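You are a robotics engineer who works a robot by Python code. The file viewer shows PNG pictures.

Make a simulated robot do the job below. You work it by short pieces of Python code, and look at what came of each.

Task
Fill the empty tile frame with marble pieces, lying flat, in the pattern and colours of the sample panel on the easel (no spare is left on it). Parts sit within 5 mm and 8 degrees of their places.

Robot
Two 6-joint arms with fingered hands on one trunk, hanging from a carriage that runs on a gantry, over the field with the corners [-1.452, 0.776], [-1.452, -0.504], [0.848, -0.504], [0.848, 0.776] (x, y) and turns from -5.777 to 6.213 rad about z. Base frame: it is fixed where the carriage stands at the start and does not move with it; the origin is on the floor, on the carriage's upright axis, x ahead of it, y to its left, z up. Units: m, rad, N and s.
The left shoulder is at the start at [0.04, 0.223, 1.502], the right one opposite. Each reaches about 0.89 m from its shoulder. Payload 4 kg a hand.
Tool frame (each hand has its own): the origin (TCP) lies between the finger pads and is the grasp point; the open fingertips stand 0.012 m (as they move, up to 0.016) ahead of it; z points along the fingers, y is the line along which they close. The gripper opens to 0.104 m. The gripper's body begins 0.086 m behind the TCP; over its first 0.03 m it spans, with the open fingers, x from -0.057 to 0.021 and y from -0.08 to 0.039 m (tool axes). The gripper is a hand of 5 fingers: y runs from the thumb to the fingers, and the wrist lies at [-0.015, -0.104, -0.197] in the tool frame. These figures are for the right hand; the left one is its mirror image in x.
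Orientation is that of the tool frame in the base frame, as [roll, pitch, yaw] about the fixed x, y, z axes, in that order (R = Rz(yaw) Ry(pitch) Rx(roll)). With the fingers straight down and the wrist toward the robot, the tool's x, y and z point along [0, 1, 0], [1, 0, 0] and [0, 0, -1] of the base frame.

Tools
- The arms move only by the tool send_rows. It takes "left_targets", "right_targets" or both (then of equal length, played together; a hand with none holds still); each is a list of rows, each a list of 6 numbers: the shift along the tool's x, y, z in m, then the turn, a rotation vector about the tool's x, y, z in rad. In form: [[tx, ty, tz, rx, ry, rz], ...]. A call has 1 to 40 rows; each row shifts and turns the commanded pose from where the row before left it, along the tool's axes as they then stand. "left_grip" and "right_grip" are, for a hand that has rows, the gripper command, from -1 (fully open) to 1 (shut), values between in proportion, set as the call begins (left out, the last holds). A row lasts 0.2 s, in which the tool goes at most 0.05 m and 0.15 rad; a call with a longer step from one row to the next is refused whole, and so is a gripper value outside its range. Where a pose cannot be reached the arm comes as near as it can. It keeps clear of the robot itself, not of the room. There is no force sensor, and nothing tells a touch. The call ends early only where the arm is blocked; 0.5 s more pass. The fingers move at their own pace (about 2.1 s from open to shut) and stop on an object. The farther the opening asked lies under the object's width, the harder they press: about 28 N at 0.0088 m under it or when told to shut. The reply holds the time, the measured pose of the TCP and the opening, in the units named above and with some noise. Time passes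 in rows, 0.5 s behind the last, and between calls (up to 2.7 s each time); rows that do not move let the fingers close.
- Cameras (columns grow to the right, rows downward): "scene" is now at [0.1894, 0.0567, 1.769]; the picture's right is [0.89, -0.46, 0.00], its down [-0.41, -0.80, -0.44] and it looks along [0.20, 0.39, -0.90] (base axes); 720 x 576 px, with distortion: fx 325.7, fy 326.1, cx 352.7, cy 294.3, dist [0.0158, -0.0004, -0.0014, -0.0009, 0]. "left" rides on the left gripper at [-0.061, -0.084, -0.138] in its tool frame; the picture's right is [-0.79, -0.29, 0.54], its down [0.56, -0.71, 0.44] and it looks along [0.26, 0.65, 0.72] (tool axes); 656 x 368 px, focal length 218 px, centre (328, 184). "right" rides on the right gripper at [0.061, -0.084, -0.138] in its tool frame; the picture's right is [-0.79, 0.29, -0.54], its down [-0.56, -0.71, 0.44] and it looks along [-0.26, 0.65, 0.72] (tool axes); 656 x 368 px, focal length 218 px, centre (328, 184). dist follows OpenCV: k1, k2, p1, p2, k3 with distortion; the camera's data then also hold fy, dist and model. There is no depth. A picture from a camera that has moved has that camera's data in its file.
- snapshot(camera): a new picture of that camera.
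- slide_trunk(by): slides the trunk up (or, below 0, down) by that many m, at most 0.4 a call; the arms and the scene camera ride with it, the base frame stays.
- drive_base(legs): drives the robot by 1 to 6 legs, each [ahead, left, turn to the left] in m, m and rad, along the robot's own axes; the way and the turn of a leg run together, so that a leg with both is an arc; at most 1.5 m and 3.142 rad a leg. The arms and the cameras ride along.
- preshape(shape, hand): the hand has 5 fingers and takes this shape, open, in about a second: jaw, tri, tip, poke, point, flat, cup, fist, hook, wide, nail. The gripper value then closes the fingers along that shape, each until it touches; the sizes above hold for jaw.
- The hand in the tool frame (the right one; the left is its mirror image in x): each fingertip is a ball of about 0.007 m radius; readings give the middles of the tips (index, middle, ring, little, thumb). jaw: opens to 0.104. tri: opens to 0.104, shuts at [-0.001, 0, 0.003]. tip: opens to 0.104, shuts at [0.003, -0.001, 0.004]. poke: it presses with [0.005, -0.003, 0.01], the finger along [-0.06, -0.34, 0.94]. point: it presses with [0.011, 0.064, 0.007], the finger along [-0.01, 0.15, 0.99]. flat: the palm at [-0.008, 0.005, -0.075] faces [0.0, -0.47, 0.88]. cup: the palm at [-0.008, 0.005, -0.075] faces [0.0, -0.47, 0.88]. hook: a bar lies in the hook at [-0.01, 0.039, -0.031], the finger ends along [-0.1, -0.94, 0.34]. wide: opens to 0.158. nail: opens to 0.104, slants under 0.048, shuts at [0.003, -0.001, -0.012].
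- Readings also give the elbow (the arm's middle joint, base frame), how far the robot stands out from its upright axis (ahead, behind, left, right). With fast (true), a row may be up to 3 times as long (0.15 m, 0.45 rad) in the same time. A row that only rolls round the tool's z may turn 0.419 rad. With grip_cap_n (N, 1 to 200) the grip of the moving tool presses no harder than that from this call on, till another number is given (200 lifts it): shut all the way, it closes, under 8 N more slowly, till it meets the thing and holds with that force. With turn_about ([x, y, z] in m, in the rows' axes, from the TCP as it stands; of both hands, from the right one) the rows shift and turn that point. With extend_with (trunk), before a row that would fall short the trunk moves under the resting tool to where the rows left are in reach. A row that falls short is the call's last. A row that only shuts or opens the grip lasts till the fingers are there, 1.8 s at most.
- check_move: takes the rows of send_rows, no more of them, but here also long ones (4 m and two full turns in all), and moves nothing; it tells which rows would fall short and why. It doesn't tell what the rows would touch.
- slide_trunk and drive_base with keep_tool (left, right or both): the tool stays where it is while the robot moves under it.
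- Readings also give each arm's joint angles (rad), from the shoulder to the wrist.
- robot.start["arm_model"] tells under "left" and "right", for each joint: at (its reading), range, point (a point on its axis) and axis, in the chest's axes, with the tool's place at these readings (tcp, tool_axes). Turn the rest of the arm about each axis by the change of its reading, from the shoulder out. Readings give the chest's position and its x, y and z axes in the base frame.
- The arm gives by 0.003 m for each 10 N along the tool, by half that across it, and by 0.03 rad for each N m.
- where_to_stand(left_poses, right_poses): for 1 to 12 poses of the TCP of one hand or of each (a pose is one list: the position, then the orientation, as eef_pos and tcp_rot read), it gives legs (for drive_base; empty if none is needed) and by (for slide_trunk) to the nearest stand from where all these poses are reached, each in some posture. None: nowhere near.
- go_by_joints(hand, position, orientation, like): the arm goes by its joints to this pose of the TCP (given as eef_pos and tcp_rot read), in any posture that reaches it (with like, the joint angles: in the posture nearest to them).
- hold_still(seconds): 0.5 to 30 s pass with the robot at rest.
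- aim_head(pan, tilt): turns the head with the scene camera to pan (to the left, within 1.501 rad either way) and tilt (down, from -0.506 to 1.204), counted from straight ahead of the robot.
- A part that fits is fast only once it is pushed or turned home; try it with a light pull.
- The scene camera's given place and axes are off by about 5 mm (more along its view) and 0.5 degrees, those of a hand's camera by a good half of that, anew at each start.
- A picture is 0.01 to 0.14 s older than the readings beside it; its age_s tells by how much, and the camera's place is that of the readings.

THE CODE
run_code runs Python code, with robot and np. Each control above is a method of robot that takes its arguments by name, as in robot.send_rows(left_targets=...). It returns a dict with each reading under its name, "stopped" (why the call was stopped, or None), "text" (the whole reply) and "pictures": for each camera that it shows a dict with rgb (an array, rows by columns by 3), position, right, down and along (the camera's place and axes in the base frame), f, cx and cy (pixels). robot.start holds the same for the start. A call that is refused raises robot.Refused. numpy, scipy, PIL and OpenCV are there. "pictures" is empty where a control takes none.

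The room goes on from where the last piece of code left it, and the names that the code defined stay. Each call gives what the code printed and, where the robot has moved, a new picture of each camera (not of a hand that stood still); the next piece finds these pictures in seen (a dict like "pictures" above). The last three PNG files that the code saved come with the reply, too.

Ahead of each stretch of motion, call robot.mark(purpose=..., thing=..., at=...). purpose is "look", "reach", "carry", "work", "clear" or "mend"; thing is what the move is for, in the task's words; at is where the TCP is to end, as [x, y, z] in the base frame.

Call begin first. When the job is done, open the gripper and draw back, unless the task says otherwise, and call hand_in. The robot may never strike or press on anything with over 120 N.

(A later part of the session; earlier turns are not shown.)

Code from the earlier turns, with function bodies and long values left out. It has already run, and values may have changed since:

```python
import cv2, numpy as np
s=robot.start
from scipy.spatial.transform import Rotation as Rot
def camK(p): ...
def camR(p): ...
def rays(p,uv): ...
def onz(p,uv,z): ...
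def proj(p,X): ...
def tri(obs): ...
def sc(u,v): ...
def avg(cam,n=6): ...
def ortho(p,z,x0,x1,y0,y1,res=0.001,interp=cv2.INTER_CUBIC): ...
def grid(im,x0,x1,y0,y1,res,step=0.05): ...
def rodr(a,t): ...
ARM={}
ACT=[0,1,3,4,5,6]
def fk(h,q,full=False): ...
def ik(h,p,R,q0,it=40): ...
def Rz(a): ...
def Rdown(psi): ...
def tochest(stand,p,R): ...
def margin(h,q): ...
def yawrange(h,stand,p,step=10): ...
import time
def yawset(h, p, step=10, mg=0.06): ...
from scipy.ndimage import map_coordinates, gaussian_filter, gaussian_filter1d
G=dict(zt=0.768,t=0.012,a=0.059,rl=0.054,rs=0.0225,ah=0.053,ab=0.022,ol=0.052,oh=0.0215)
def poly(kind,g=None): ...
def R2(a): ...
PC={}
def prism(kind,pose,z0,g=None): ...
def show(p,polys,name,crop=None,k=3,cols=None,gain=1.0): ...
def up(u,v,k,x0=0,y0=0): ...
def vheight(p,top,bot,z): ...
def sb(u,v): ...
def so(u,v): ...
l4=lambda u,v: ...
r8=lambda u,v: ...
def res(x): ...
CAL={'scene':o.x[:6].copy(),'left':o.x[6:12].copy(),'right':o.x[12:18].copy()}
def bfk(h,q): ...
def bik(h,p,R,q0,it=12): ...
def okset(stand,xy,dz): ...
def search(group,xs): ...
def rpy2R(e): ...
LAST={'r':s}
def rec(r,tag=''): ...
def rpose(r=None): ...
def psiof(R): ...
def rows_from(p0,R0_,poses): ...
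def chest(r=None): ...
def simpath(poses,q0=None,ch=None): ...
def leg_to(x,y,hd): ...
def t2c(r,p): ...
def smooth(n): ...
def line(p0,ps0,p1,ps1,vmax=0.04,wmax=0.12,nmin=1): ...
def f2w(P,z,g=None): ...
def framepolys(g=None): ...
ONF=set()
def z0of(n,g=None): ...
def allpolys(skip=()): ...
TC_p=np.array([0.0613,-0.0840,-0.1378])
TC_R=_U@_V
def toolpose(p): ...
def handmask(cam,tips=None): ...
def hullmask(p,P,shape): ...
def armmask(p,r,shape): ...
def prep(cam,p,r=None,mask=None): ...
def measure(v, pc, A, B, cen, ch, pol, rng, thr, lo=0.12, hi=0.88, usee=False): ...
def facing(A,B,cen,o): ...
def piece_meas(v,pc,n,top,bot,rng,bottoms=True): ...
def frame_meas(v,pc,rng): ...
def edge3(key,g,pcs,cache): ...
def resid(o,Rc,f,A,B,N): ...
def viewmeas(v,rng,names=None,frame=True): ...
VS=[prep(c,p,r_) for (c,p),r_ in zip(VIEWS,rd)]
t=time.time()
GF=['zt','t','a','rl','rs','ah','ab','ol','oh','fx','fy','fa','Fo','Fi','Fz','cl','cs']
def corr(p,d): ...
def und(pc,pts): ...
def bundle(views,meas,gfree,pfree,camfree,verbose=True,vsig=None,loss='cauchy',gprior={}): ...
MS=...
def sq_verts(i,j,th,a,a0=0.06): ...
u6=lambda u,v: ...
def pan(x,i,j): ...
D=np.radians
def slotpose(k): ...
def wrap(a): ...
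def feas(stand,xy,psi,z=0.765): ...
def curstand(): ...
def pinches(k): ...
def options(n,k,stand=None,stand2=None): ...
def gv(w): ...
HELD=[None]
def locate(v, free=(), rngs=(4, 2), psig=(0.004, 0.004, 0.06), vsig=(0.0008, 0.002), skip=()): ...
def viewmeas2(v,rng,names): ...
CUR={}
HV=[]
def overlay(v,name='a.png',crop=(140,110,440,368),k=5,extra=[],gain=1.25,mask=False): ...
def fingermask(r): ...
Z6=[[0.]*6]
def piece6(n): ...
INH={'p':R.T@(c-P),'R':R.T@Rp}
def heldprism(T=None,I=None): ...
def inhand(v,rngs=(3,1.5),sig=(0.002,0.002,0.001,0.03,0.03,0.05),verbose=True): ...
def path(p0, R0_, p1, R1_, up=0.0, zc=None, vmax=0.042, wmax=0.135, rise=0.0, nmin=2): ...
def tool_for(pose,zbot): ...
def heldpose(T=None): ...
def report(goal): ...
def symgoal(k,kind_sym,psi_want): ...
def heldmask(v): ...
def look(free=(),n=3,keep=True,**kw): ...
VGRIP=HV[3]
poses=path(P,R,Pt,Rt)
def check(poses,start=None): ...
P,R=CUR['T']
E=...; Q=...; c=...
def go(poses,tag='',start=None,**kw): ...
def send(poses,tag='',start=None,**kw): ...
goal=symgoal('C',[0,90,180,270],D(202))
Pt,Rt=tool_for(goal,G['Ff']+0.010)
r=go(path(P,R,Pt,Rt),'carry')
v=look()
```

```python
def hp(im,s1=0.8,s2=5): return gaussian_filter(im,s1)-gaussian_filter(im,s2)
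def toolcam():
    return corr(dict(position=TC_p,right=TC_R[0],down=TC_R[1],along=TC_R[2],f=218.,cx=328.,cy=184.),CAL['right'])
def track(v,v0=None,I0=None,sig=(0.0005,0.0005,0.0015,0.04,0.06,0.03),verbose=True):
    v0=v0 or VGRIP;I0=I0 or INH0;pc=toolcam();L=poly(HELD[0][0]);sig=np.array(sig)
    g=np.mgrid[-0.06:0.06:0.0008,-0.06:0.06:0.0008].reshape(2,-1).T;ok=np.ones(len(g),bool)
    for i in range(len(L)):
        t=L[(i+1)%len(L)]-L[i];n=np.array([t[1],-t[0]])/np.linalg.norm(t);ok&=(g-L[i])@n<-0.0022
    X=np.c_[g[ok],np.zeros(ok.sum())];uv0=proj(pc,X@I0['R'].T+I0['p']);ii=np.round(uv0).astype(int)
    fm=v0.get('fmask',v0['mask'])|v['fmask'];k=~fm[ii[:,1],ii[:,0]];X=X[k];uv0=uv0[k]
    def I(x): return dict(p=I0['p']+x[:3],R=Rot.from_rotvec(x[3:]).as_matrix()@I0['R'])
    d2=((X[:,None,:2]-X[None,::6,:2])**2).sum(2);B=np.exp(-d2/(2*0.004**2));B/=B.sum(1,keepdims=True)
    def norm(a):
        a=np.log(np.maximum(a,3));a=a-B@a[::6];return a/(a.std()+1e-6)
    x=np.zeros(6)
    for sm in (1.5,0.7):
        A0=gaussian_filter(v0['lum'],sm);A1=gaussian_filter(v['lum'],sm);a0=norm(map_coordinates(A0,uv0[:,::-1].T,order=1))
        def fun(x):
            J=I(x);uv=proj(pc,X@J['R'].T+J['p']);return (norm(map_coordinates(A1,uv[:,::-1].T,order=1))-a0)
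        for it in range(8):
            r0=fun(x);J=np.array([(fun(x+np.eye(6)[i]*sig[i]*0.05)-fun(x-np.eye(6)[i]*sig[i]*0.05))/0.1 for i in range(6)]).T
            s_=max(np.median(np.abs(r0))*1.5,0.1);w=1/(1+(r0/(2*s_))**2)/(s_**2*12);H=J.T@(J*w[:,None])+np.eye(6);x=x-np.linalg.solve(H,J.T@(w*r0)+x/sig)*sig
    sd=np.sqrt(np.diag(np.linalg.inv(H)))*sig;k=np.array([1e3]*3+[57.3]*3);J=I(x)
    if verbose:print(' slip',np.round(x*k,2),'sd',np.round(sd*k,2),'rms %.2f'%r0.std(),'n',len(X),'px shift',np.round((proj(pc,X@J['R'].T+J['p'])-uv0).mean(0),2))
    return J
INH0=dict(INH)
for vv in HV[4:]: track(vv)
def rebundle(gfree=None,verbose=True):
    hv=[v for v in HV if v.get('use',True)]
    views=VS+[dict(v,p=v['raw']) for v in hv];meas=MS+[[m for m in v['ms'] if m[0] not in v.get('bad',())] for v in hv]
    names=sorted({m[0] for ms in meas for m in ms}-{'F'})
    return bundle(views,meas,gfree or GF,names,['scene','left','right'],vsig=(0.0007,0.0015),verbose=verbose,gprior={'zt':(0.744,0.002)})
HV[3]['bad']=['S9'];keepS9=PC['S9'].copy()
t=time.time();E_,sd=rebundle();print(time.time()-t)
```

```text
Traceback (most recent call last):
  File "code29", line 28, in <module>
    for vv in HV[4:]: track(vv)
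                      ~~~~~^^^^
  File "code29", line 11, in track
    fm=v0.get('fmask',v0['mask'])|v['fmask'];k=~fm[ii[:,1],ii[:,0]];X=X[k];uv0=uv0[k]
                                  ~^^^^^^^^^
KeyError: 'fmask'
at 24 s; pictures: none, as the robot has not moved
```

```python
for vv in HV: vv.setdefault('fmask',vv['mask'])
for vv in HV[4:]: track(vv)
def rebundle(gfree=None,verbose=True):
    hv=[v for v in HV if v.get('use',True)]
    views=VS+[dict(v,p=v['raw']) for v in hv];meas=MS+[[m for m in v['ms'] if m[0] not in v.get('bad',())] for v in hv]
    names=sorted({m[0] for ms in meas for m in ms}-{'F'})
    return bundle(views,meas,gfree or GF,names,['scene','left','right'],vsig=(0.0007,0.0015),verbose=verbose,gprior={'zt':(0.744,0.002)})
HV[3]['bad']=['S9'];keepS9=PC['S9'].copy()
t=time.time();E_,sd=rebundle();print(time.time()-t)
```

```text
slip [-0.03 -0.18  0.07  0.08  0.79  0.03] sd [0.07 0.11 0.16 0.17 0.2  0.07] rms 0.10 n 2431 px shift [0.01 0.17]
 slip [-0.06 -0.32 -0.12  0.29  0.36  0.31] sd [0.1  0.17 0.25 0.27 0.34 0.12] rms 0.16 n 2431 px shift [0.07 0.26]
 slip [-0.22 -0.6  -0.15  0.25  0.2  -0.06] sd [0.13 0.22 0.32 0.36 0.45 0.16] rms 0.23 n 2431 px shift [0.08 0.75]
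{'zt': (744.13, 1.41), 't': (12.06, 0.1), 'a': (58.43, 0.09), 'rl': (53.21, 0.21), 'rs': (21.84, 0.08), 'ah': (52.9, 0.31), 'ab': (21.51, 0.13), 'ol': (52.88, 0.69), 'oh': (21.18, 0.27), 'fx': (562.82, 0.43), 'fy': (242.59, 0.41), 'fa': (0.45, 1.37), 'Fo': (127.88, 0.15), 'Fi': (118.02, 0.14), 'Fz': (758.07, 1.4), 'cl': (56.16, 0.18), 'cs': (23.16, 0.08)}
scene [ 3.28 -4.5  -2.78 -5.11  4.91  9.03 -0.28 -0.03 -0.46 -0.02] sd [1.14 1.35 2.41 1.68 1.32 1.52 1.81 0.4  0.46 0.91]
left [-0.07  1.88  2.07  1.57 -0.85  2.2   0.07  0.13 -0.45  0.98] sd [1.17 0.94 1.42 1.63 2.08 1.45 1.67 0.39 0.3  0.68]
right [ 0.94 -2.08  0.73  3.59 -5.01 -2.5   1.65 -0.03 -0.45 -0.08] sd [0.87 0.73 1.11 1.13 1.06 1.04 1.12 0.22 0.18 0.34]
med px [('s', 76, 0.09), ('l', 90, 0.11), ('r', 12, 0.06), ('s', 56, 0.09), ('l', 39, 0.1), ('r', 37, 0.11), ('r', 90, 0.07), ('r', 71, 0.1), ('s', 55, 0.08), ('l', 12, 0.09), ('r', 31, 0.07), ('r', 21, 0.07), ('r', 21, 0.08), ('r', 18, 0.09), ('r', 23, 0.06), ('r', 29, 0.07), ('r', 30, 0.08)]
[[ 0.1  0.2  0.5  0.7 -0.1 -0. ]
 [-0.1  0.8  0.2  0.3 -0.   0.3]
 [ 0.4 -0.2  0.3  0.8  1.7  1. ]
 [-0.1 -0.3 -0.2 -0.4  0.1  0.1]
 [-0.3 -0.5  0.  -0.2 -1.2 -0.9]
 [-0.2 -0.2  0.   0.9 -1.  -0.2]
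 [-0.1  0.7 -0.3  0.5 -1.1 -2.7]
 [ 0.3 -0.7  0.7 -0.2  0.   0.8]
 [ 0.1  0.1 -0.3 -0.5  0.1  0.2]
 [ 0.3 -0.2 -0.1  0.1  1.2  0.9]
 [-0.2  0.5 -0.7 -0.1  1.  -0.9]
 [ 0.8 -0.2 -0.1 -0.6  0.5  0.6]
 [-0.5 -0.3 -0.5  0.5  0.6 -0.3]
 [-0.4 -0.4 -0.7  0.3  0.1  0. ]
 [-0.3 -0.2  0.7 -0.2 -0.3  0.5]
 [ 0.5  0.6 -0.2 -0.8  0.5  0.3]
 [-0.3  0.2  0.7 -0.8 -2.6  0.6]]
6.2137274742126465
at 24 s; pictures: none, as the robot has not moved
```

```python
G['Ff']=G['Fz']-0.008
def relocate(v,free=(),**kw):
    h=HELD[0];HELD[0]=v.get('held');T=locate(v,free,**kw);HELD[0]=h;return T
T=relocate(HV[1]);TIPZ=T[0][2]-G['zt'];print('tip reach',TIPZ)
def setgrip(v,n,psig=(0.004,0.004,0.08)):
    global INH,INH0,VGRIP
    keep=PC[n].copy();P,R=relocate(v,[n],psig=psig);c,Rp=piece6(n);PC[n]=keep
    INH0=dict(p=R.T@(c-P),R=R.T@Rp);INH=dict(INH0);VGRIP=v;v['bad']=[n]
    print(' in hand',np.round(INH0['p']*1000,2),'yaw %.2f'%np.degrees(np.arctan2(INH0['R'][1,0],INH0['R'][0,0])))
setgrip(HV[3],'S9')
TSIG=(0.0005,0.0012,0.001,0.04,0.06,0.03)
CUR['T']=relocate(v);INH=track(v,sig=TSIG)
goal=symgoal('C',[0,90,180,270],D(202));report(goal)
P,R=CUR['T'];Pt,Rt=tool_for(goal,G['Ff']+0.0003)
r=go([(Pt+[0,0,0.003],Rt),(Pt,Rt)],'lower')
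v=look();INH=track(v,sig=TSIG);report(goal);overlay(v,crop=(240,150,400,330),k=7,extra=heldprism())
```

```text
view corr [ 0.8 -0.   0.1 -0.   0.5  0.4] edges 22 med px 0.07
tip reach 0.01174670760648755
 view corr [-0.3 -0.3 -0.6  0.6 -0.1 -0. ] edges 21 med px 0.09
   S9 moved mm/deg [ 1.12 -1.55 -0.72] sd [0.18 0.22 0.33] edges 3
 in hand [-0.56  0.34  2.47] yaw 0.22
 view corr [-0.3  0.3  0.6 -0.8 -2.5  0.7] edges 30 med px 0.09
 slip [-0.14 -0.77 -0.35  0.39  0.38 -0.  ] sd [0.13 0.23 0.34 0.37 0.45 0.16] rms 0.23 n 2462 px shift [0.07 0.78]
 held piece off goal mm/deg [0.36 0.26 0.31] above floor 8.2 tilt deg [-0.42  0.17]
lower rows 2 t 24.4 aim [562.71 241.77 764.55] psi -157.25 w 0.0526 
 view corr [-0.  -1.   0.6 -0.2  1.6  3.1] edges 30 med px 0.08
 tool [562.5  242.85 766.02] psi -157.42 tilt [-6.4 -0.9]
 slip [-0.05 -0.63 -0.88  0.62  0.76 -0.09] sd [0.14 0.24 0.35 0.38 0.47 0.16] rms 0.24 n 2342 px shift [0.42 0.35]
 held piece off goal mm/deg [-0.3   0.94 -0.08] above floor 2.3 tilt deg [-0.33  0.41]
at 24 s; pictures: scene, right, a.png
```

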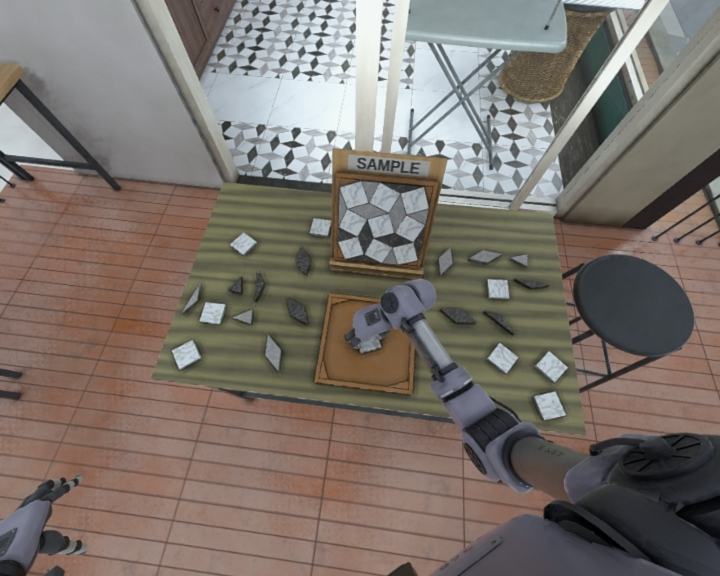

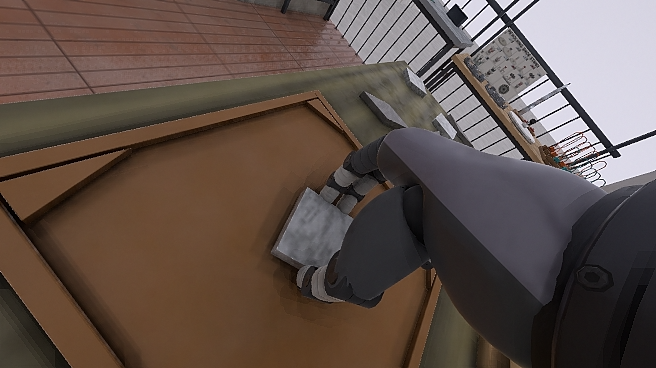

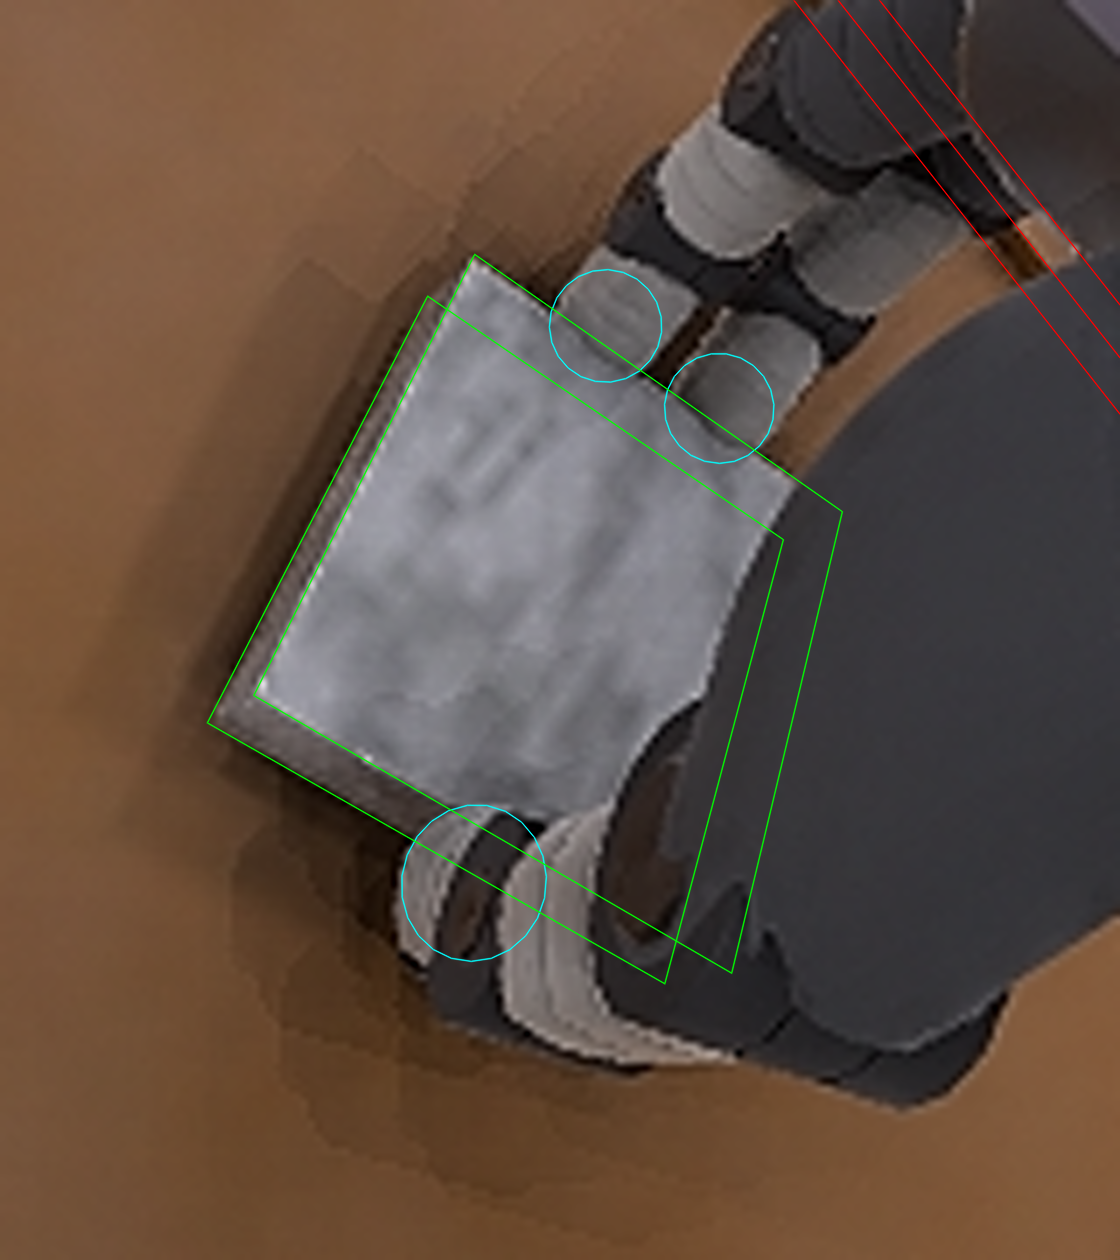

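```python
def nudge(d,tag='nudge',**kw):
    # shift (x,y,z) and turn the held piece about its centre, counted from the present pose
    P,R=CUR['T'];c=P+R@INH['p'] if HELD[0] else P;Q=Rz(d[3]) if len(d)>3 else np.eye(3)
    return go([(c+Q@(P-c)+np.array(d[:3]),Q@R)],tag,**kw)
r=nudge([0.0003,-0.00094,0.0010,0])
v=look();INH=track(v,sig=TSIG);report(goal)
```

```text
nudge rows 1 t 24.9 aim [562.8  241.91 767.02] psi -157.42 w 0.0525 
 view corr [ 0.8 -0.2 -0.4  0.1  0.5  0.8] edges 30 med px 0.07
 tool [563.16 242.14 766.21] psi -157.28 tilt [-3.7  1.1]
 slip [-0.1  -0.73 -0.65  0.5   0.59 -0.01] sd [0.13 0.23 0.34 0.36 0.45 0.16] rms 0.23 n 2342 px shift [0.26 0.58]
 held piece off goal mm/deg [ 0.43  0.31 -0.02] above floor 2.3 tilt deg [-0.31  0.19]
at 25 s; pictures: scene
```

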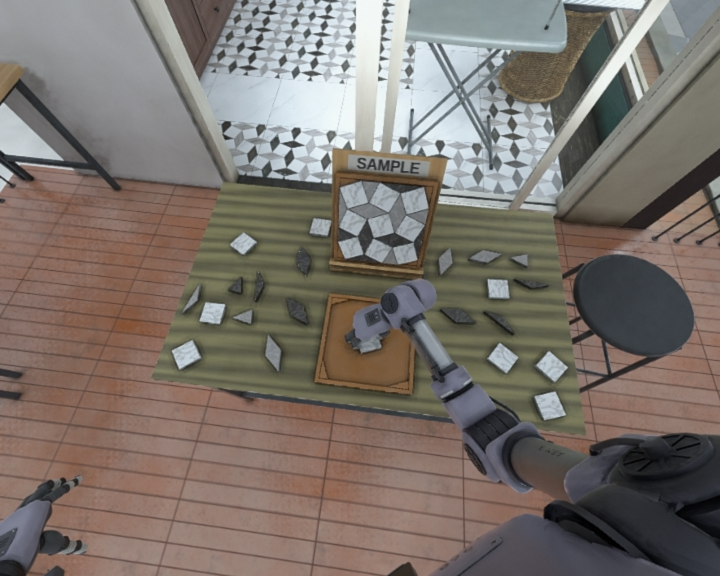

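```python
G['Ff']=G['Fz']-0.0059
GONE=set()
def placed(k,colour):
    n=HELD[0];new=n[0]+colour+'_'+k;PC[new]=heldpose()[0];ONF.add(new);GONE.add(n);HELD[0]=None;SLOT[new]=k;return new
SLOT={}
_vm=viewmeas
def viewmeas2(v,rng,names): return viewmeas(v,rng,[n for n in names if n not in GONE])
def allpolys(skip=()): return [prism(n[0],PC[n],z0of(n))[0] for n in PC if n not in skip and n not in GONE]+framepolys()
def status():
    for n,k in SLOT.items():
        e=PC[n]-slotpose(k);per={'S':np.pi/2,'R':np.pi}.get(n[0],2*np.pi);e[2]=(e[2]+per/2)%per-per/2
        print('  ',n,np.round(e*[1e3,1e3,57.3],2))
robot.mark(purpose='clear',thing='white square marble piece',at=[*map(float,goal[:2]),0.80])
r=rec(robot.send_rows(right_targets=Z6,right_grip=gv(0.069)),'open');print(r['clock'],r['right_grip_width'],r['right_fingertips'])
n=placed('C','W');v=look([n]);status();overlay(v,crop=(240,150,400,330),k=7)
```

```text
26.6 0.0686 [[0.0089, 0.0405, 0.0041], [-0.0094, 0.0411, 0.0041], [-0.0251, -0.0071, -0.056], [-0.0418, -0.0096, -0.0621], [-0.0002, -0.043, 0.0033]]
 view corr [ 0.8 -0.2 -0.4 -0.   0.4  0.8] edges 32 med px 0.08
   SW_C moved mm/deg [-0.34 -0.21  0.19] sd [0.14 0.15 0.28] edges 3
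 tool [562.79 241.6  766.2 ] psi -157.28 tilt [-4.1  0.1]
   SW_C [0.1  0.1  0.17]
at 27 s; pictures: scene, right, a.png
```

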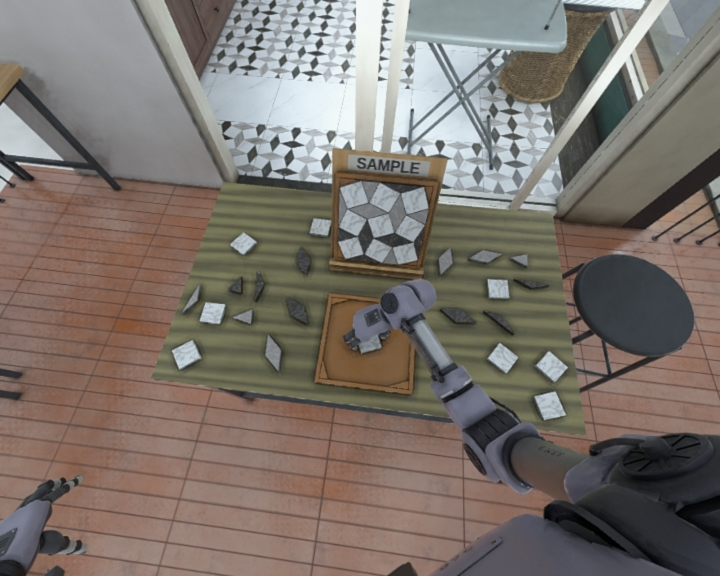

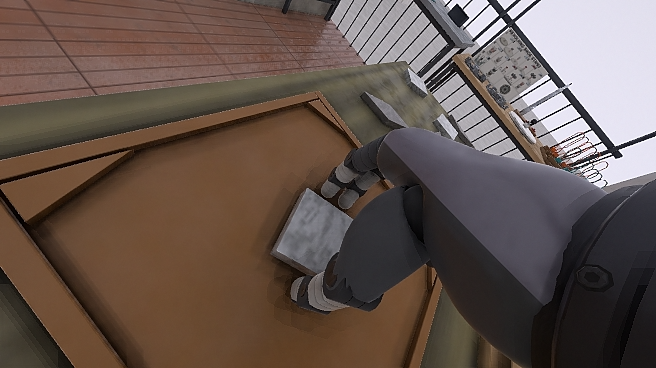

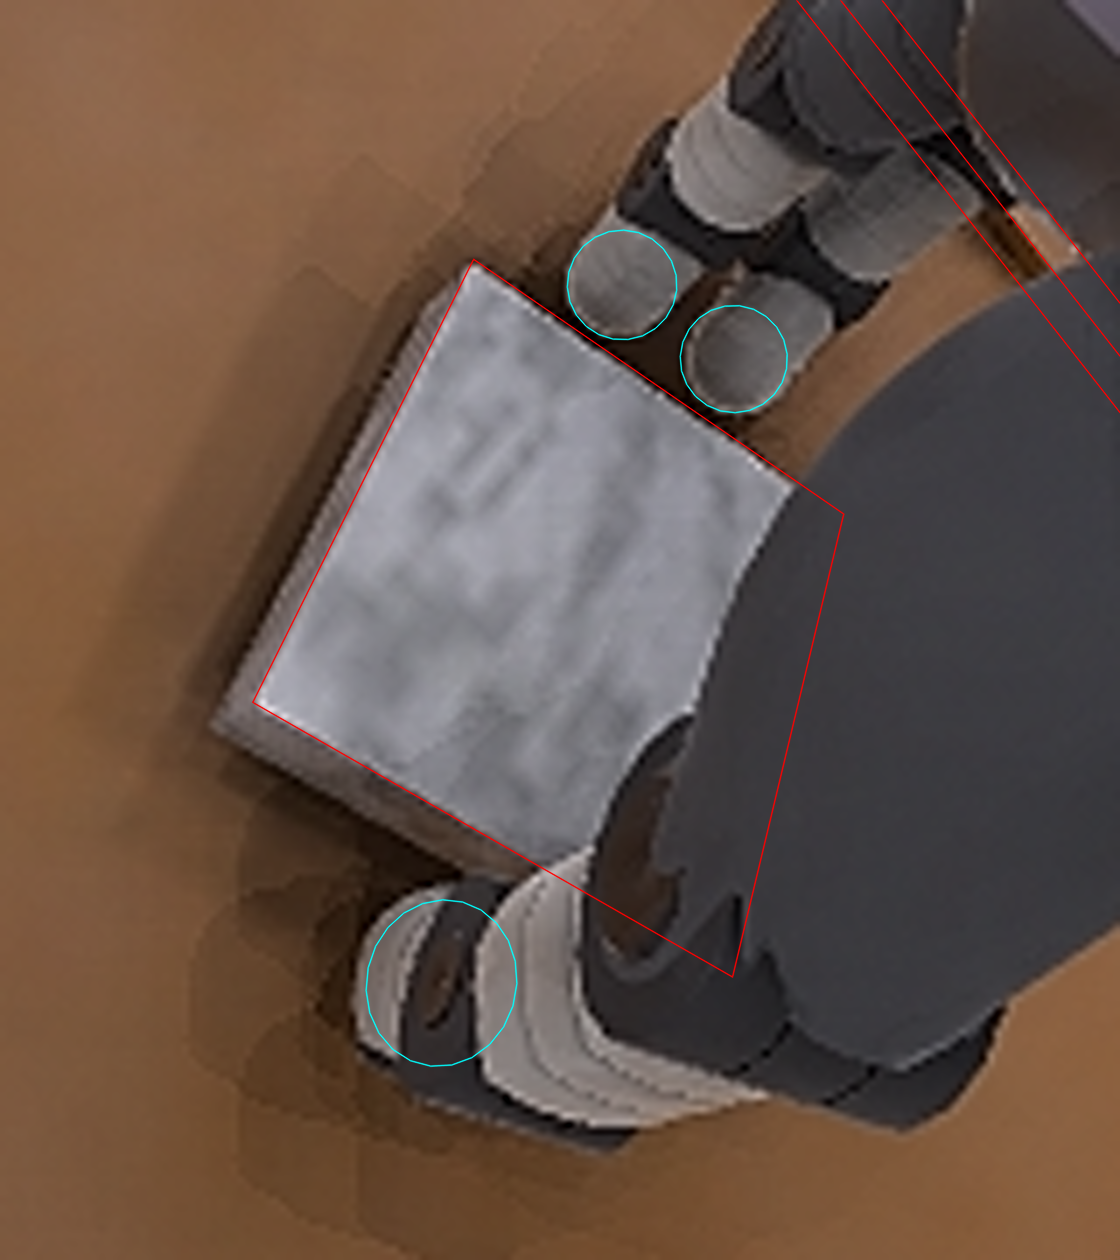

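```python
for n,k in [('AG2','Ab'),('S7','BM'),('S8','BM'),('S6','BM')]: print(n,k,options(n,k)[:3])
def ik_batch(stands,xy,psi,z):
    st=np.array(stands);N=len(st);hd=st[:,2];d=np.array(xy[:2])-st[:,:2]
    p=np.c_[np.cos(hd)*d[:,0]+np.sin(hd)*d[:,1],-np.sin(hd)*d[:,0]+np.cos(hd)*d[:,1],z-st[:,3]];rel=wrap(psi-hd)
    R=np.zeros((N,3,3));R[:,0,1]=np.cos(rel);R[:,1,1]=np.sin(rel);R[:,0,0]=-np.sin(rel);R[:,1,0]=np.cos(rel);R[:,2,2]=-1
    q0=np.c_[np.zeros(N),np.full(N,.2),np.zeros(N),np.full(N,1.6),0.3*rel,np.full(N,-1.1),-0.9*rel]
    q,e=bik('right',p,R,q0,11);rg=ARM['right']['rng']
    m=np.minimum(q-rg[:,0],rg[:,1]-q)[:,ACT].min(1);m=np.minimum(m,np.minimum(-q[:,5]-0.15,q[:,3]-0.4));m[e>1e-3]=-1
    return m
def pairscore(stands,n,k,cache):
    sp=slotpose(k);ds,sy=pinches(k);best=np.full(len(stands),-1.0);hd=np.array(stands)[:,2]
    def M(key,xy,psi,z):
        key=(key,round(np.degrees(wrap(psi))))
        if key not in cache: cache[key]=ik_batch(stands,xy,psi,z)
        return cache[key]
    for d in ds:
        pl=sp[2]+D(d);m2=M(k,sp,pl,0.77)
        if m2.max()<0.03:continue
        for y in sy:
            pk=PC[n][2]+D(y+d);m1=M(n,PC[n],pk,0.76);turn=np.abs(wrap(pk-hd)-wrap(pl-hd))
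            m=np.minimum(m1,m2);best=np.maximum(best,np.where(m>0.05,np.minimum(m,0.25)+0.3-0.05*turn,m))
    return best
t=time.time()
stA=[(x,y,D(h),zc) for x in np.arange(-0.05,0.36,0.05) for y in (-0.2,-0.15,-0.10) for h in (105,115,126,140) for zc in (1.31,1.36,1.41)]
cA={};progA=[('AG1','At'),('AG1','Ar'),('AD1','Al'),('S1','TM'),('S1','ML'),('S1','TL'),('S2','TM'),('S2','ML'),('S2','TL'),('S2','BL'),('S3','ML'),('S3','BL'),('S4','ML'),('S4','BL'),('OD1','Ob'),('OG1','Ol'),('RD2','Rbl'),('RG1','Rtl')]
SA=np.array([pairscore(stA,n,k,cA) for n,k in progA]).T;print(time.time()-t)
print([n+'>'+k for n,k in progA])
for i in np.argsort(-np.clip(SA,0,1).sum(1))[:8]:print(np.round(stA[i],2),round(np.degrees(stA[i][2])),np.round(SA[i],2))
```

```text
AG2 Ab [(94.0, 90.0, 0.0, 86.0, 180.0, 0.18, 0.11, -0.83, -1.21)]
S7 BM [(20.0, 90.0, 0.0, 228.0, 248.0, 0.55, 0.06, -1.39, -1.89), (110.0, 90.0, 270.0, 138.0, 248.0, 0.21, 0.06, 0.46, -1.89), (200.0, 90.0, 180.0, 48.0, 248.0, 0.26, 0.06, -0.85, -1.89)]
S8 BM [(41.0, 90.0, 0.0, 289.0, 248.0, 0.2, 0.06, -1.55, -1.89), (49.0, 90.0, 270.0, 199.0, 248.0, 0.17, 0.06, -0.78, -1.89), (229.0, 90.0, 90.0, 19.0, 248.0, 0.23, 0.06, -1.23, -1.89)]
S6 BM [(13.0, 90.0, 0.0, 234.0, 248.0, 0.55, 0.06, -1.46, -1.89), (103.0, 90.0, 270.0, 144.0, 248.0, 0.27, 0.06, -0.19, -1.89), (193.0, 90.0, 180.0, 54.0, 248.0, 0.48, 0.06, -1.03, -1.89)]
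3.7141246795654297
['AG1>At', 'AG1>Ar', 'AD1>Al', 'S1>TM', 'S1>ML', 'S1>TL', 'S2>TM', 'S2>ML', 'S2>TL', 'S2>BL', 'S3>ML', 'S3>BL', 'S4>ML', 'S4>BL', 'OD1>Ob', 'OG1>Ol', 'RD2>Rbl', 'RG1>Rtl']
[ 0.25 -0.15  2.44  1.41] 140 [0.33 0.34 0.4  0.46 0.33 0.35 0.52 0.31 0.29 0.48 0.22 0.41 0.14 0.34 0.48 0.51 0.51 0.5 ]
[ 0.3  -0.2   2.44  1.36] 140 [0.33 0.02 0.45 0.48 0.2  0.48 0.53 0.26 0.49 0.49 0.17 0.41 0.14 0.35 0.48 0.52 0.51 0.5 ]
[ 0.35 -0.15  2.44  1.41] 140 [ 0.26  0.49  0.45  0.38  0.43  0.42  0.46  0.38  0.45  0.37  0.4   0.4  -1.   -1.    0.48  0.38  0.51  0.5 ]
[ 0.3  -0.15  2.44  1.41] 140 [ 0.21  0.45  0.48  0.48  0.28  0.39  0.53  0.34  0.39  0.4   0.26  0.48 -1.   -1.    0.48  0.44  0.5   0.5 ]
[ 0.35 -0.2   2.44  1.36] 140 [0.13 0.37 0.48 0.36 0.38 0.4  0.44 0.33 0.44 0.4  0.37 0.49 0.   0.   0.48 0.45 0.51 0.5 ]
[ 0.1  -0.1   2.2   1.41] 126 [ 0.41 -1.    0.31  0.45  0.49 -1.    0.44  0.45 -1.    0.44  0.47  0.47  0.3   0.34  0.44  0.5   0.51  0.5 ]
[ 0.2  -0.15  2.44  1.41] 140 [ 0.42 -1.    0.32  0.46  0.3   0.28  0.45  0.28  0.23  0.49  0.19  0.41  0.16  0.38  0.44  0.54  0.49  0.5 ]
[ 0.3  -0.1   2.44  1.41] 140 [ 0.19  0.42  0.42  0.47  0.36  0.41  0.53  0.33  0.4   0.33  0.22  0.38 -1.   -1.    0.48  0.35  0.4   0.5 ]
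at 27 s; pictures: none, as the robot has not moved
```

```python
t=time.time()
stB=[(x,y,D(h),zc) for x in np.arange(0.45,0.76,0.05) for y in (-0.2,-0.15,-0.10) for h in (105,115,126,140) for zc in (1.31,1.36,1.41)]
cB={};progB=[('AG3','Ar'),('AG3','At'),('S5','MR'),('S6','MR'),('S5','TR'),('S6','TR'),('S7','TR'),('S6','BR'),('S7','BR'),('S8','BR'),('OD3','Ot'),('OD2','Or'),('RG2','Rtr'),('RG3','Rtr'),('RD3','Rbr')]
SB=np.array([pairscore(stB,n,k,cB) for n,k in progB]).T;print(time.time()-t)
print([n+'>'+k for n,k in progB])
for i in np.argsort(-np.clip(SB,0,1).sum(1))[:8]:print(np.round(stB[i],2),round(np.degrees(stB[i][2])),np.round(SB[i],2))
```

```text
2.548154354095459
['AG3>Ar', 'AG3>At', 'S5>MR', 'S6>MR', 'S5>TR', 'S6>TR', 'S7>TR', 'S6>BR', 'S7>BR', 'S8>BR', 'OD3>Ot', 'OD2>Or', 'RG2>Rtr', 'RG3>Rtr', 'RD3>Rbr']
[ 0.75 -0.2   2.44  1.41] 140 [0.4  0.32 0.49 0.48 0.45 0.52 0.53 0.31 0.31 0.36 0.35 0.44 0.54 0.49 0.54]
[ 0.5  -0.15  2.2   1.31] 126 [ 0.47  0.39  0.42  0.47  0.51  0.51  0.39  0.4   0.31 -1.    0.47  0.17  0.54  0.49  0.46]
[ 0.45 -0.1   2.01  1.31] 115 [ 0.42  0.34  0.42  0.48  0.39  0.52  0.35  0.36  0.31 -1.    0.55  0.37  0.54  0.49  0.43]
[ 0.5  -0.1   2.2   1.36] 126 [ 0.51  0.43  0.42  0.48  0.42  0.52  0.3   0.29  0.22 -1.    0.45  0.36  0.54  0.49  0.48]
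[ 0.75 -0.2   2.44  1.36] 140 [ 0.39  0.47  0.53  0.48  0.53  0.52  0.53 -1.   -1.   -1.    0.41  0.44  0.54  0.49  0.51]
[ 0.45 -0.15  2.01  1.31] 115 [-1.   -1.    0.49  0.48  0.46  0.52  0.42  0.44  0.42  0.47 -1.    0.44  0.54  0.49  0.54]
[ 0.45 -0.1   1.83  1.31] 105 [-1.   -1.    0.49  0.49  0.45  0.52  0.49  0.44  0.45  0.4   0.44  0.44  0.54  0.49  0.03]
[ 0.45 -0.1   1.83  1.36] 105 [-1.   -1.    0.49  0.54  0.45  0.52  0.49  0.45  0.45  0.4  -1.    0.44  0.54  0.49  0.35]
at 27 s; pictures: none, as the robot has not moved
```

```python
P,R=CUR['T']
r=go([(P+[0,0,0.012],R),(P+[0,0,0.032],R)],'clear')
r=rec(robot.preshape(shape='tip',hand='right'),'tip');print(r['clock'],r['right_grip_width'],r['right_fingertips'])
v=look(['SW_C']);status()
TIPS={'tip':[(r['right_grip_width'],np.array(r['right_fingertips'])[[0,4]])]}
def pick_pose(n,delta,m,z,mid=(0.003,-0.0005),skew=0.0):
    c=PC[n];psi=c[2]+D(delta)+skew;R=Rdown(psi);w=c[:2]+R2(c[2])@np.array(m)
    return np.r_[w,z]-R@np.r_[mid,0],R
robot.mark(purpose='reach',thing='grey pointed triangle marble piece',at=[*map(float,PC['AG2'][:2]),0.759])
Pt,Rt=pick_pose('AG2',90,(0.0022,0),G['zt']+0.040)
r=go(path(*CUR['T'],Pt,Rt),'reach',right_grip=gv(0.044));print(r['right_fingertips'])
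TIPS['tip'].append((r['right_grip_width'],np.array(r['right_fingertips'])[[0,4]]))
v=look(['AG2','SW_C']);status();overlay(v,crop=(140,60,440,340),k=5)
```

```text
clear rows 2 t 27.5 aim [562.79 241.6  798.2 ] psi -157.28 w 0.0686 
28.4 0.1021 [[0.0114, 0.0571, 0.0046], [-0.0098, -0.0032, -0.0456], [-0.0251, -0.0071, -0.056], [-0.0418, -0.0096, -0.0621], [0.0, -0.058, 0.002]]
 view corr [-1.2  0.5  0.   0.9 -0.2  1.8] edges 29 med px 0.07
   SW_C moved mm/deg [ 0.1   0.22 -0.27] sd [0.14 0.16 0.29] edges 4
 tool [564.15 239.97 798.95] psi -157.27 tilt [-3.7 -0.6]
   SW_C [ 0.19  0.32 -0.11]
reach rows 17 t 32.1 aim [747.86 235.16 784.13] psi 86.39 w 0.0438 
[[0.0089, 0.0277, 0.0041], [-0.0096, -0.0037, -0.0471], [-0.0262, -0.0069, -0.0546], [-0.0423, -0.0104, -0.0609], [0.0006, -0.0295, 0.0033]]
 view corr [-0.5 -1.3  0.1  1.5 -2.4 -0. ] edges 33 med px 0.13
   AG2 moved mm/deg [ 0.34 -0.34 -0.19] sd [0.12 0.18 0.38] edges 3
   SW_C moved mm/deg [-0.67 -0.54  0.01] sd [0.14 0.17 0.17] edges 6
 tool [748.97 236.76 786.36] psi 86.43 tilt [-2.1 -1.7]
   SW_C [-0.48 -0.22 -0.1 ]
at 32 s; pictures: scene, right, a.png
```

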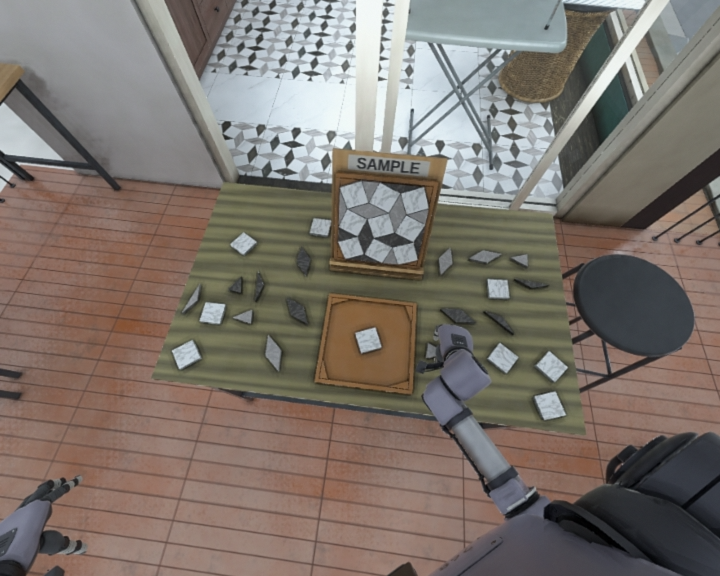

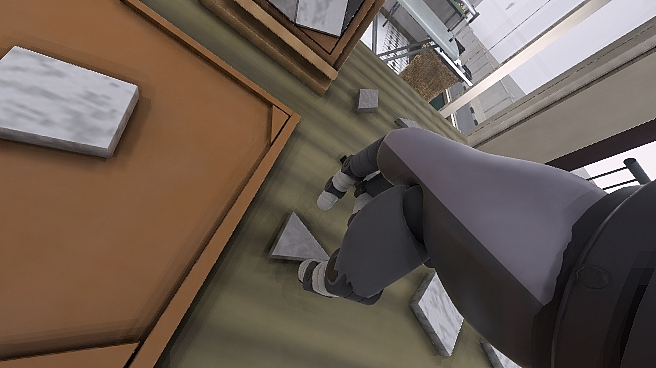

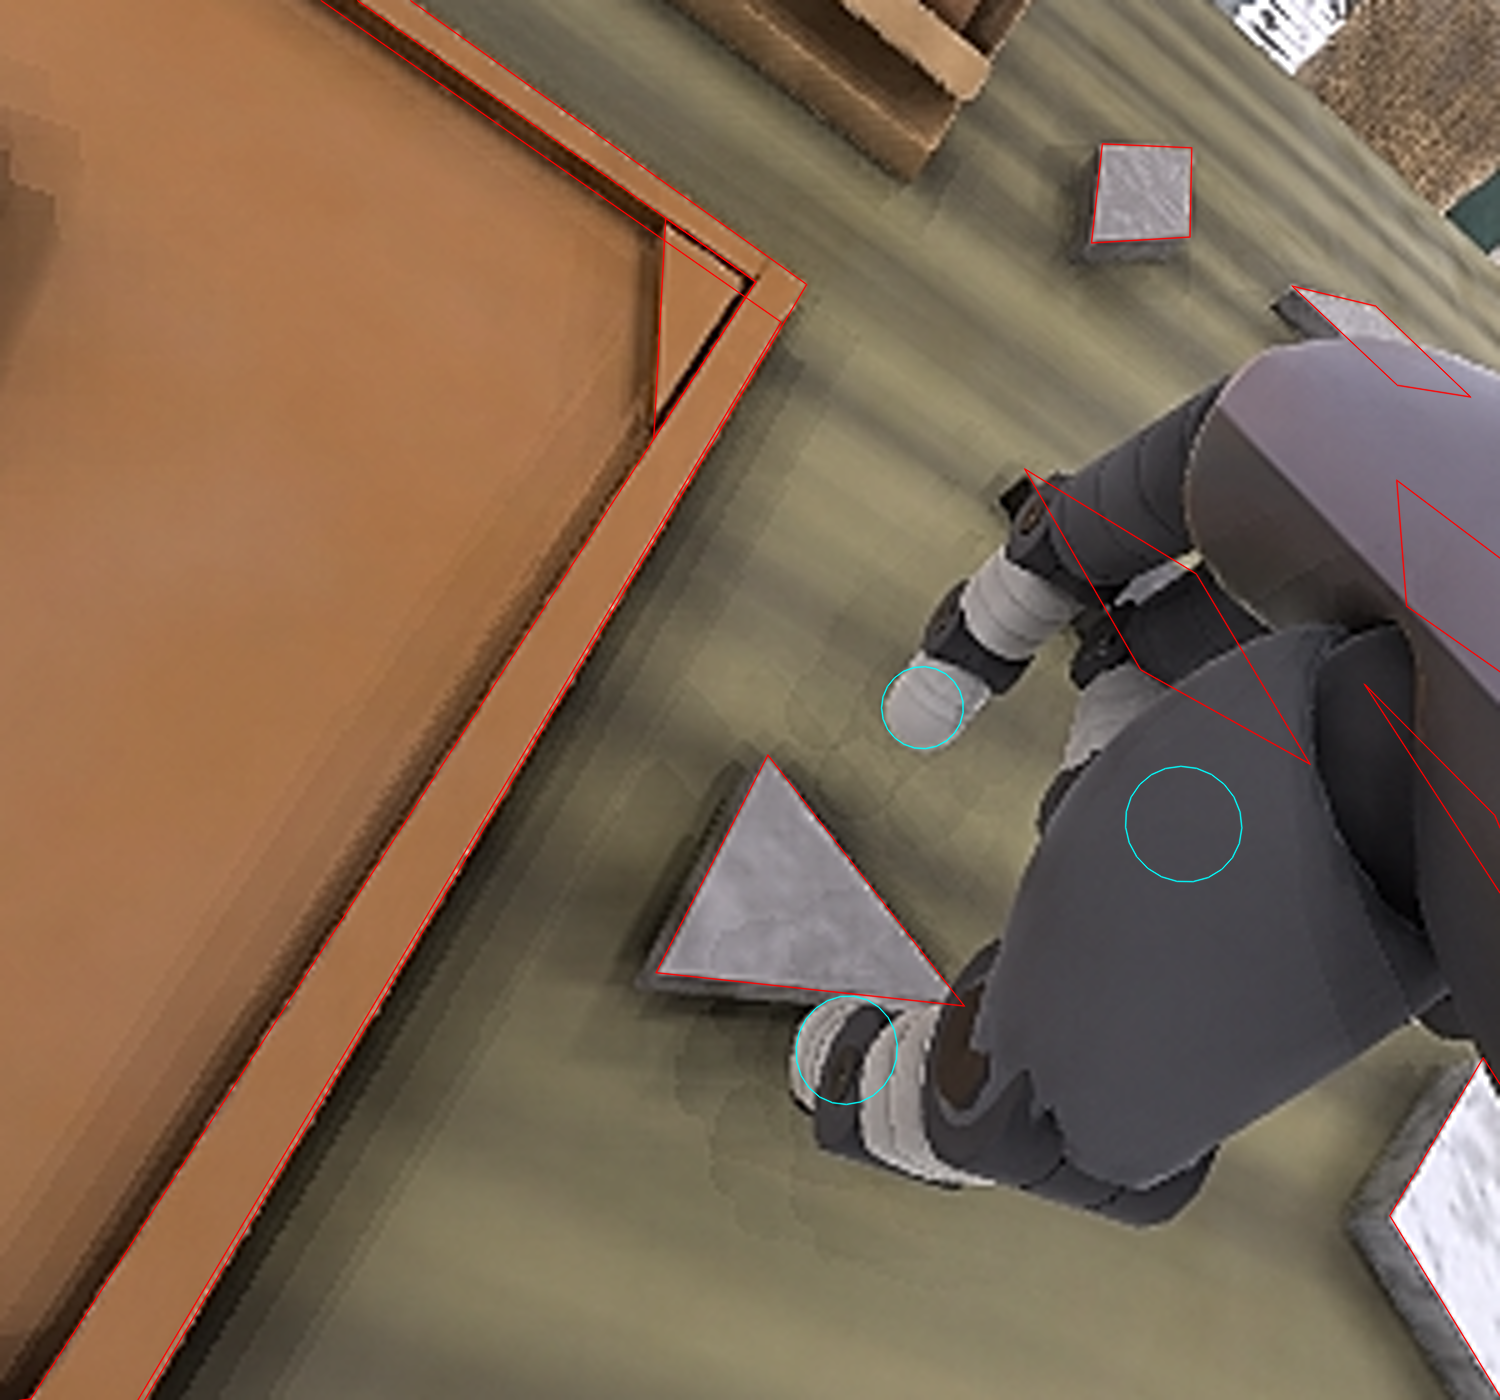

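```python
GF2=GF+['Ff']
E_,sd=bundle(VS+[dict(v,p=v['raw']) for v in HV],MS+[[m for m in v['ms'] if m[0] not in v.get('bad',())] for v in HV],GF2,[n for n in PC],['scene','left','right'],vsig=(0.0007,0.0015),gprior={'zt':(0.744,0.002)},verbose=False)
print({k:round(G[k]*1000,2) for k in GF2},np.round(CAL['right']*1000,2));status()
T=relocate(HV[1]);TIPZ=T[0][2]-G['zt'];print('tip reach',TIPZ)
CUR['T']=relocate(v,['AG2'])
def tipgeo(dist):
    # pinch middle and skew for tip centres this far apart
    xi=0.0066+0.04*dist;return (xi/2+0.0001,-0.0006),-np.arcsin((xi-0.0002)/dist)
mid,skew=tipgeo(0.040);print(mid,np.degrees(skew))
Pt,Rt=pick_pose('AG2',90,(0.0022,0),G['zt']+TIPZ+0.003,mid,skew)
P,R=CUR['T']
poses=[(np.r_[(P[:2]+Pt[:2])/2,P[2]-0.004],Rdown((psiof(R)+psiof(Rt))/2)),(Pt+[0,0,0.013],Rt),(Pt+[0,0,0.004],Rt),(Pt,Rt)]
r=go(poses,'down',right_grip=gv(0.038));print(r['right_fingertips'])
v=look(['AG2']);overlay(v,crop=(240,150,400,330),k=7)
```

```text
{'zt': np.float64(744.21), 't': np.float64(12.06), 'a': np.float64(58.34), 'rl': np.float64(53.15), 'rs': np.float64(21.82), 'ah': np.float64(52.75), 'ab': np.float64(21.4), 'ol': np.float64(52.71), 'oh': np.float64(21.22), 'fx': np.float64(562.93), 'fy': np.float64(242.46), 'fa': np.float64(0.25), 'Fo': np.float64(127.89), 'Fi': np.float64(118.03), 'Fz': np.float64(758.18), 'cl': np.float64(56.06), 'cs': np.float64(23.08), 'Ff': np.float64(751.24)} [   0.8    -2.17    0.63    3.5    -5.01   -1.73    1.64 -137.85 -410.11   -0.12]
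   SW_C [-0.5   0.31  0.09]
 view corr [ 0.8  0.2  0.1 -0.1  0.5  0. ] edges 18 med px 0.07
tip reach 0.011586555065294935
 view corr [-0.9 -1.1  0.6  1.6 -0.1 -0.6] edges 33 med px 0.06
   AG2 moved mm/deg [ 0.11 -0.06 -0.14] sd [0.12 0.15 0.37] edges 3
(0.004200000000000001, -0.0006) -11.536959032815489
down rows 4 t 33.4 aim [749.36 234.   758.79] psi 74.71 w 0.0381 
[[0.0085, 0.025, 0.0042], [-0.0096, -0.0037, -0.0471], [-0.0262, -0.0069, -0.0546], [-0.0423, -0.0104, -0.0609], [-0.0009, -0.0268, 0.0029]]
 view corr [ 0.3  0.1  0.8  0.4 -1.1 -1.3] edges 34 med px 0.13
   AG2 moved mm/deg [ 0.49 -1.4   2.37] sd [0.17 0.23 0.6 ] edges 3
 tool [748.25 232.48 757.15] psi 74.92 tilt [-1.9  6.9]
at 33 s; pictures: scene, right, a.png
```

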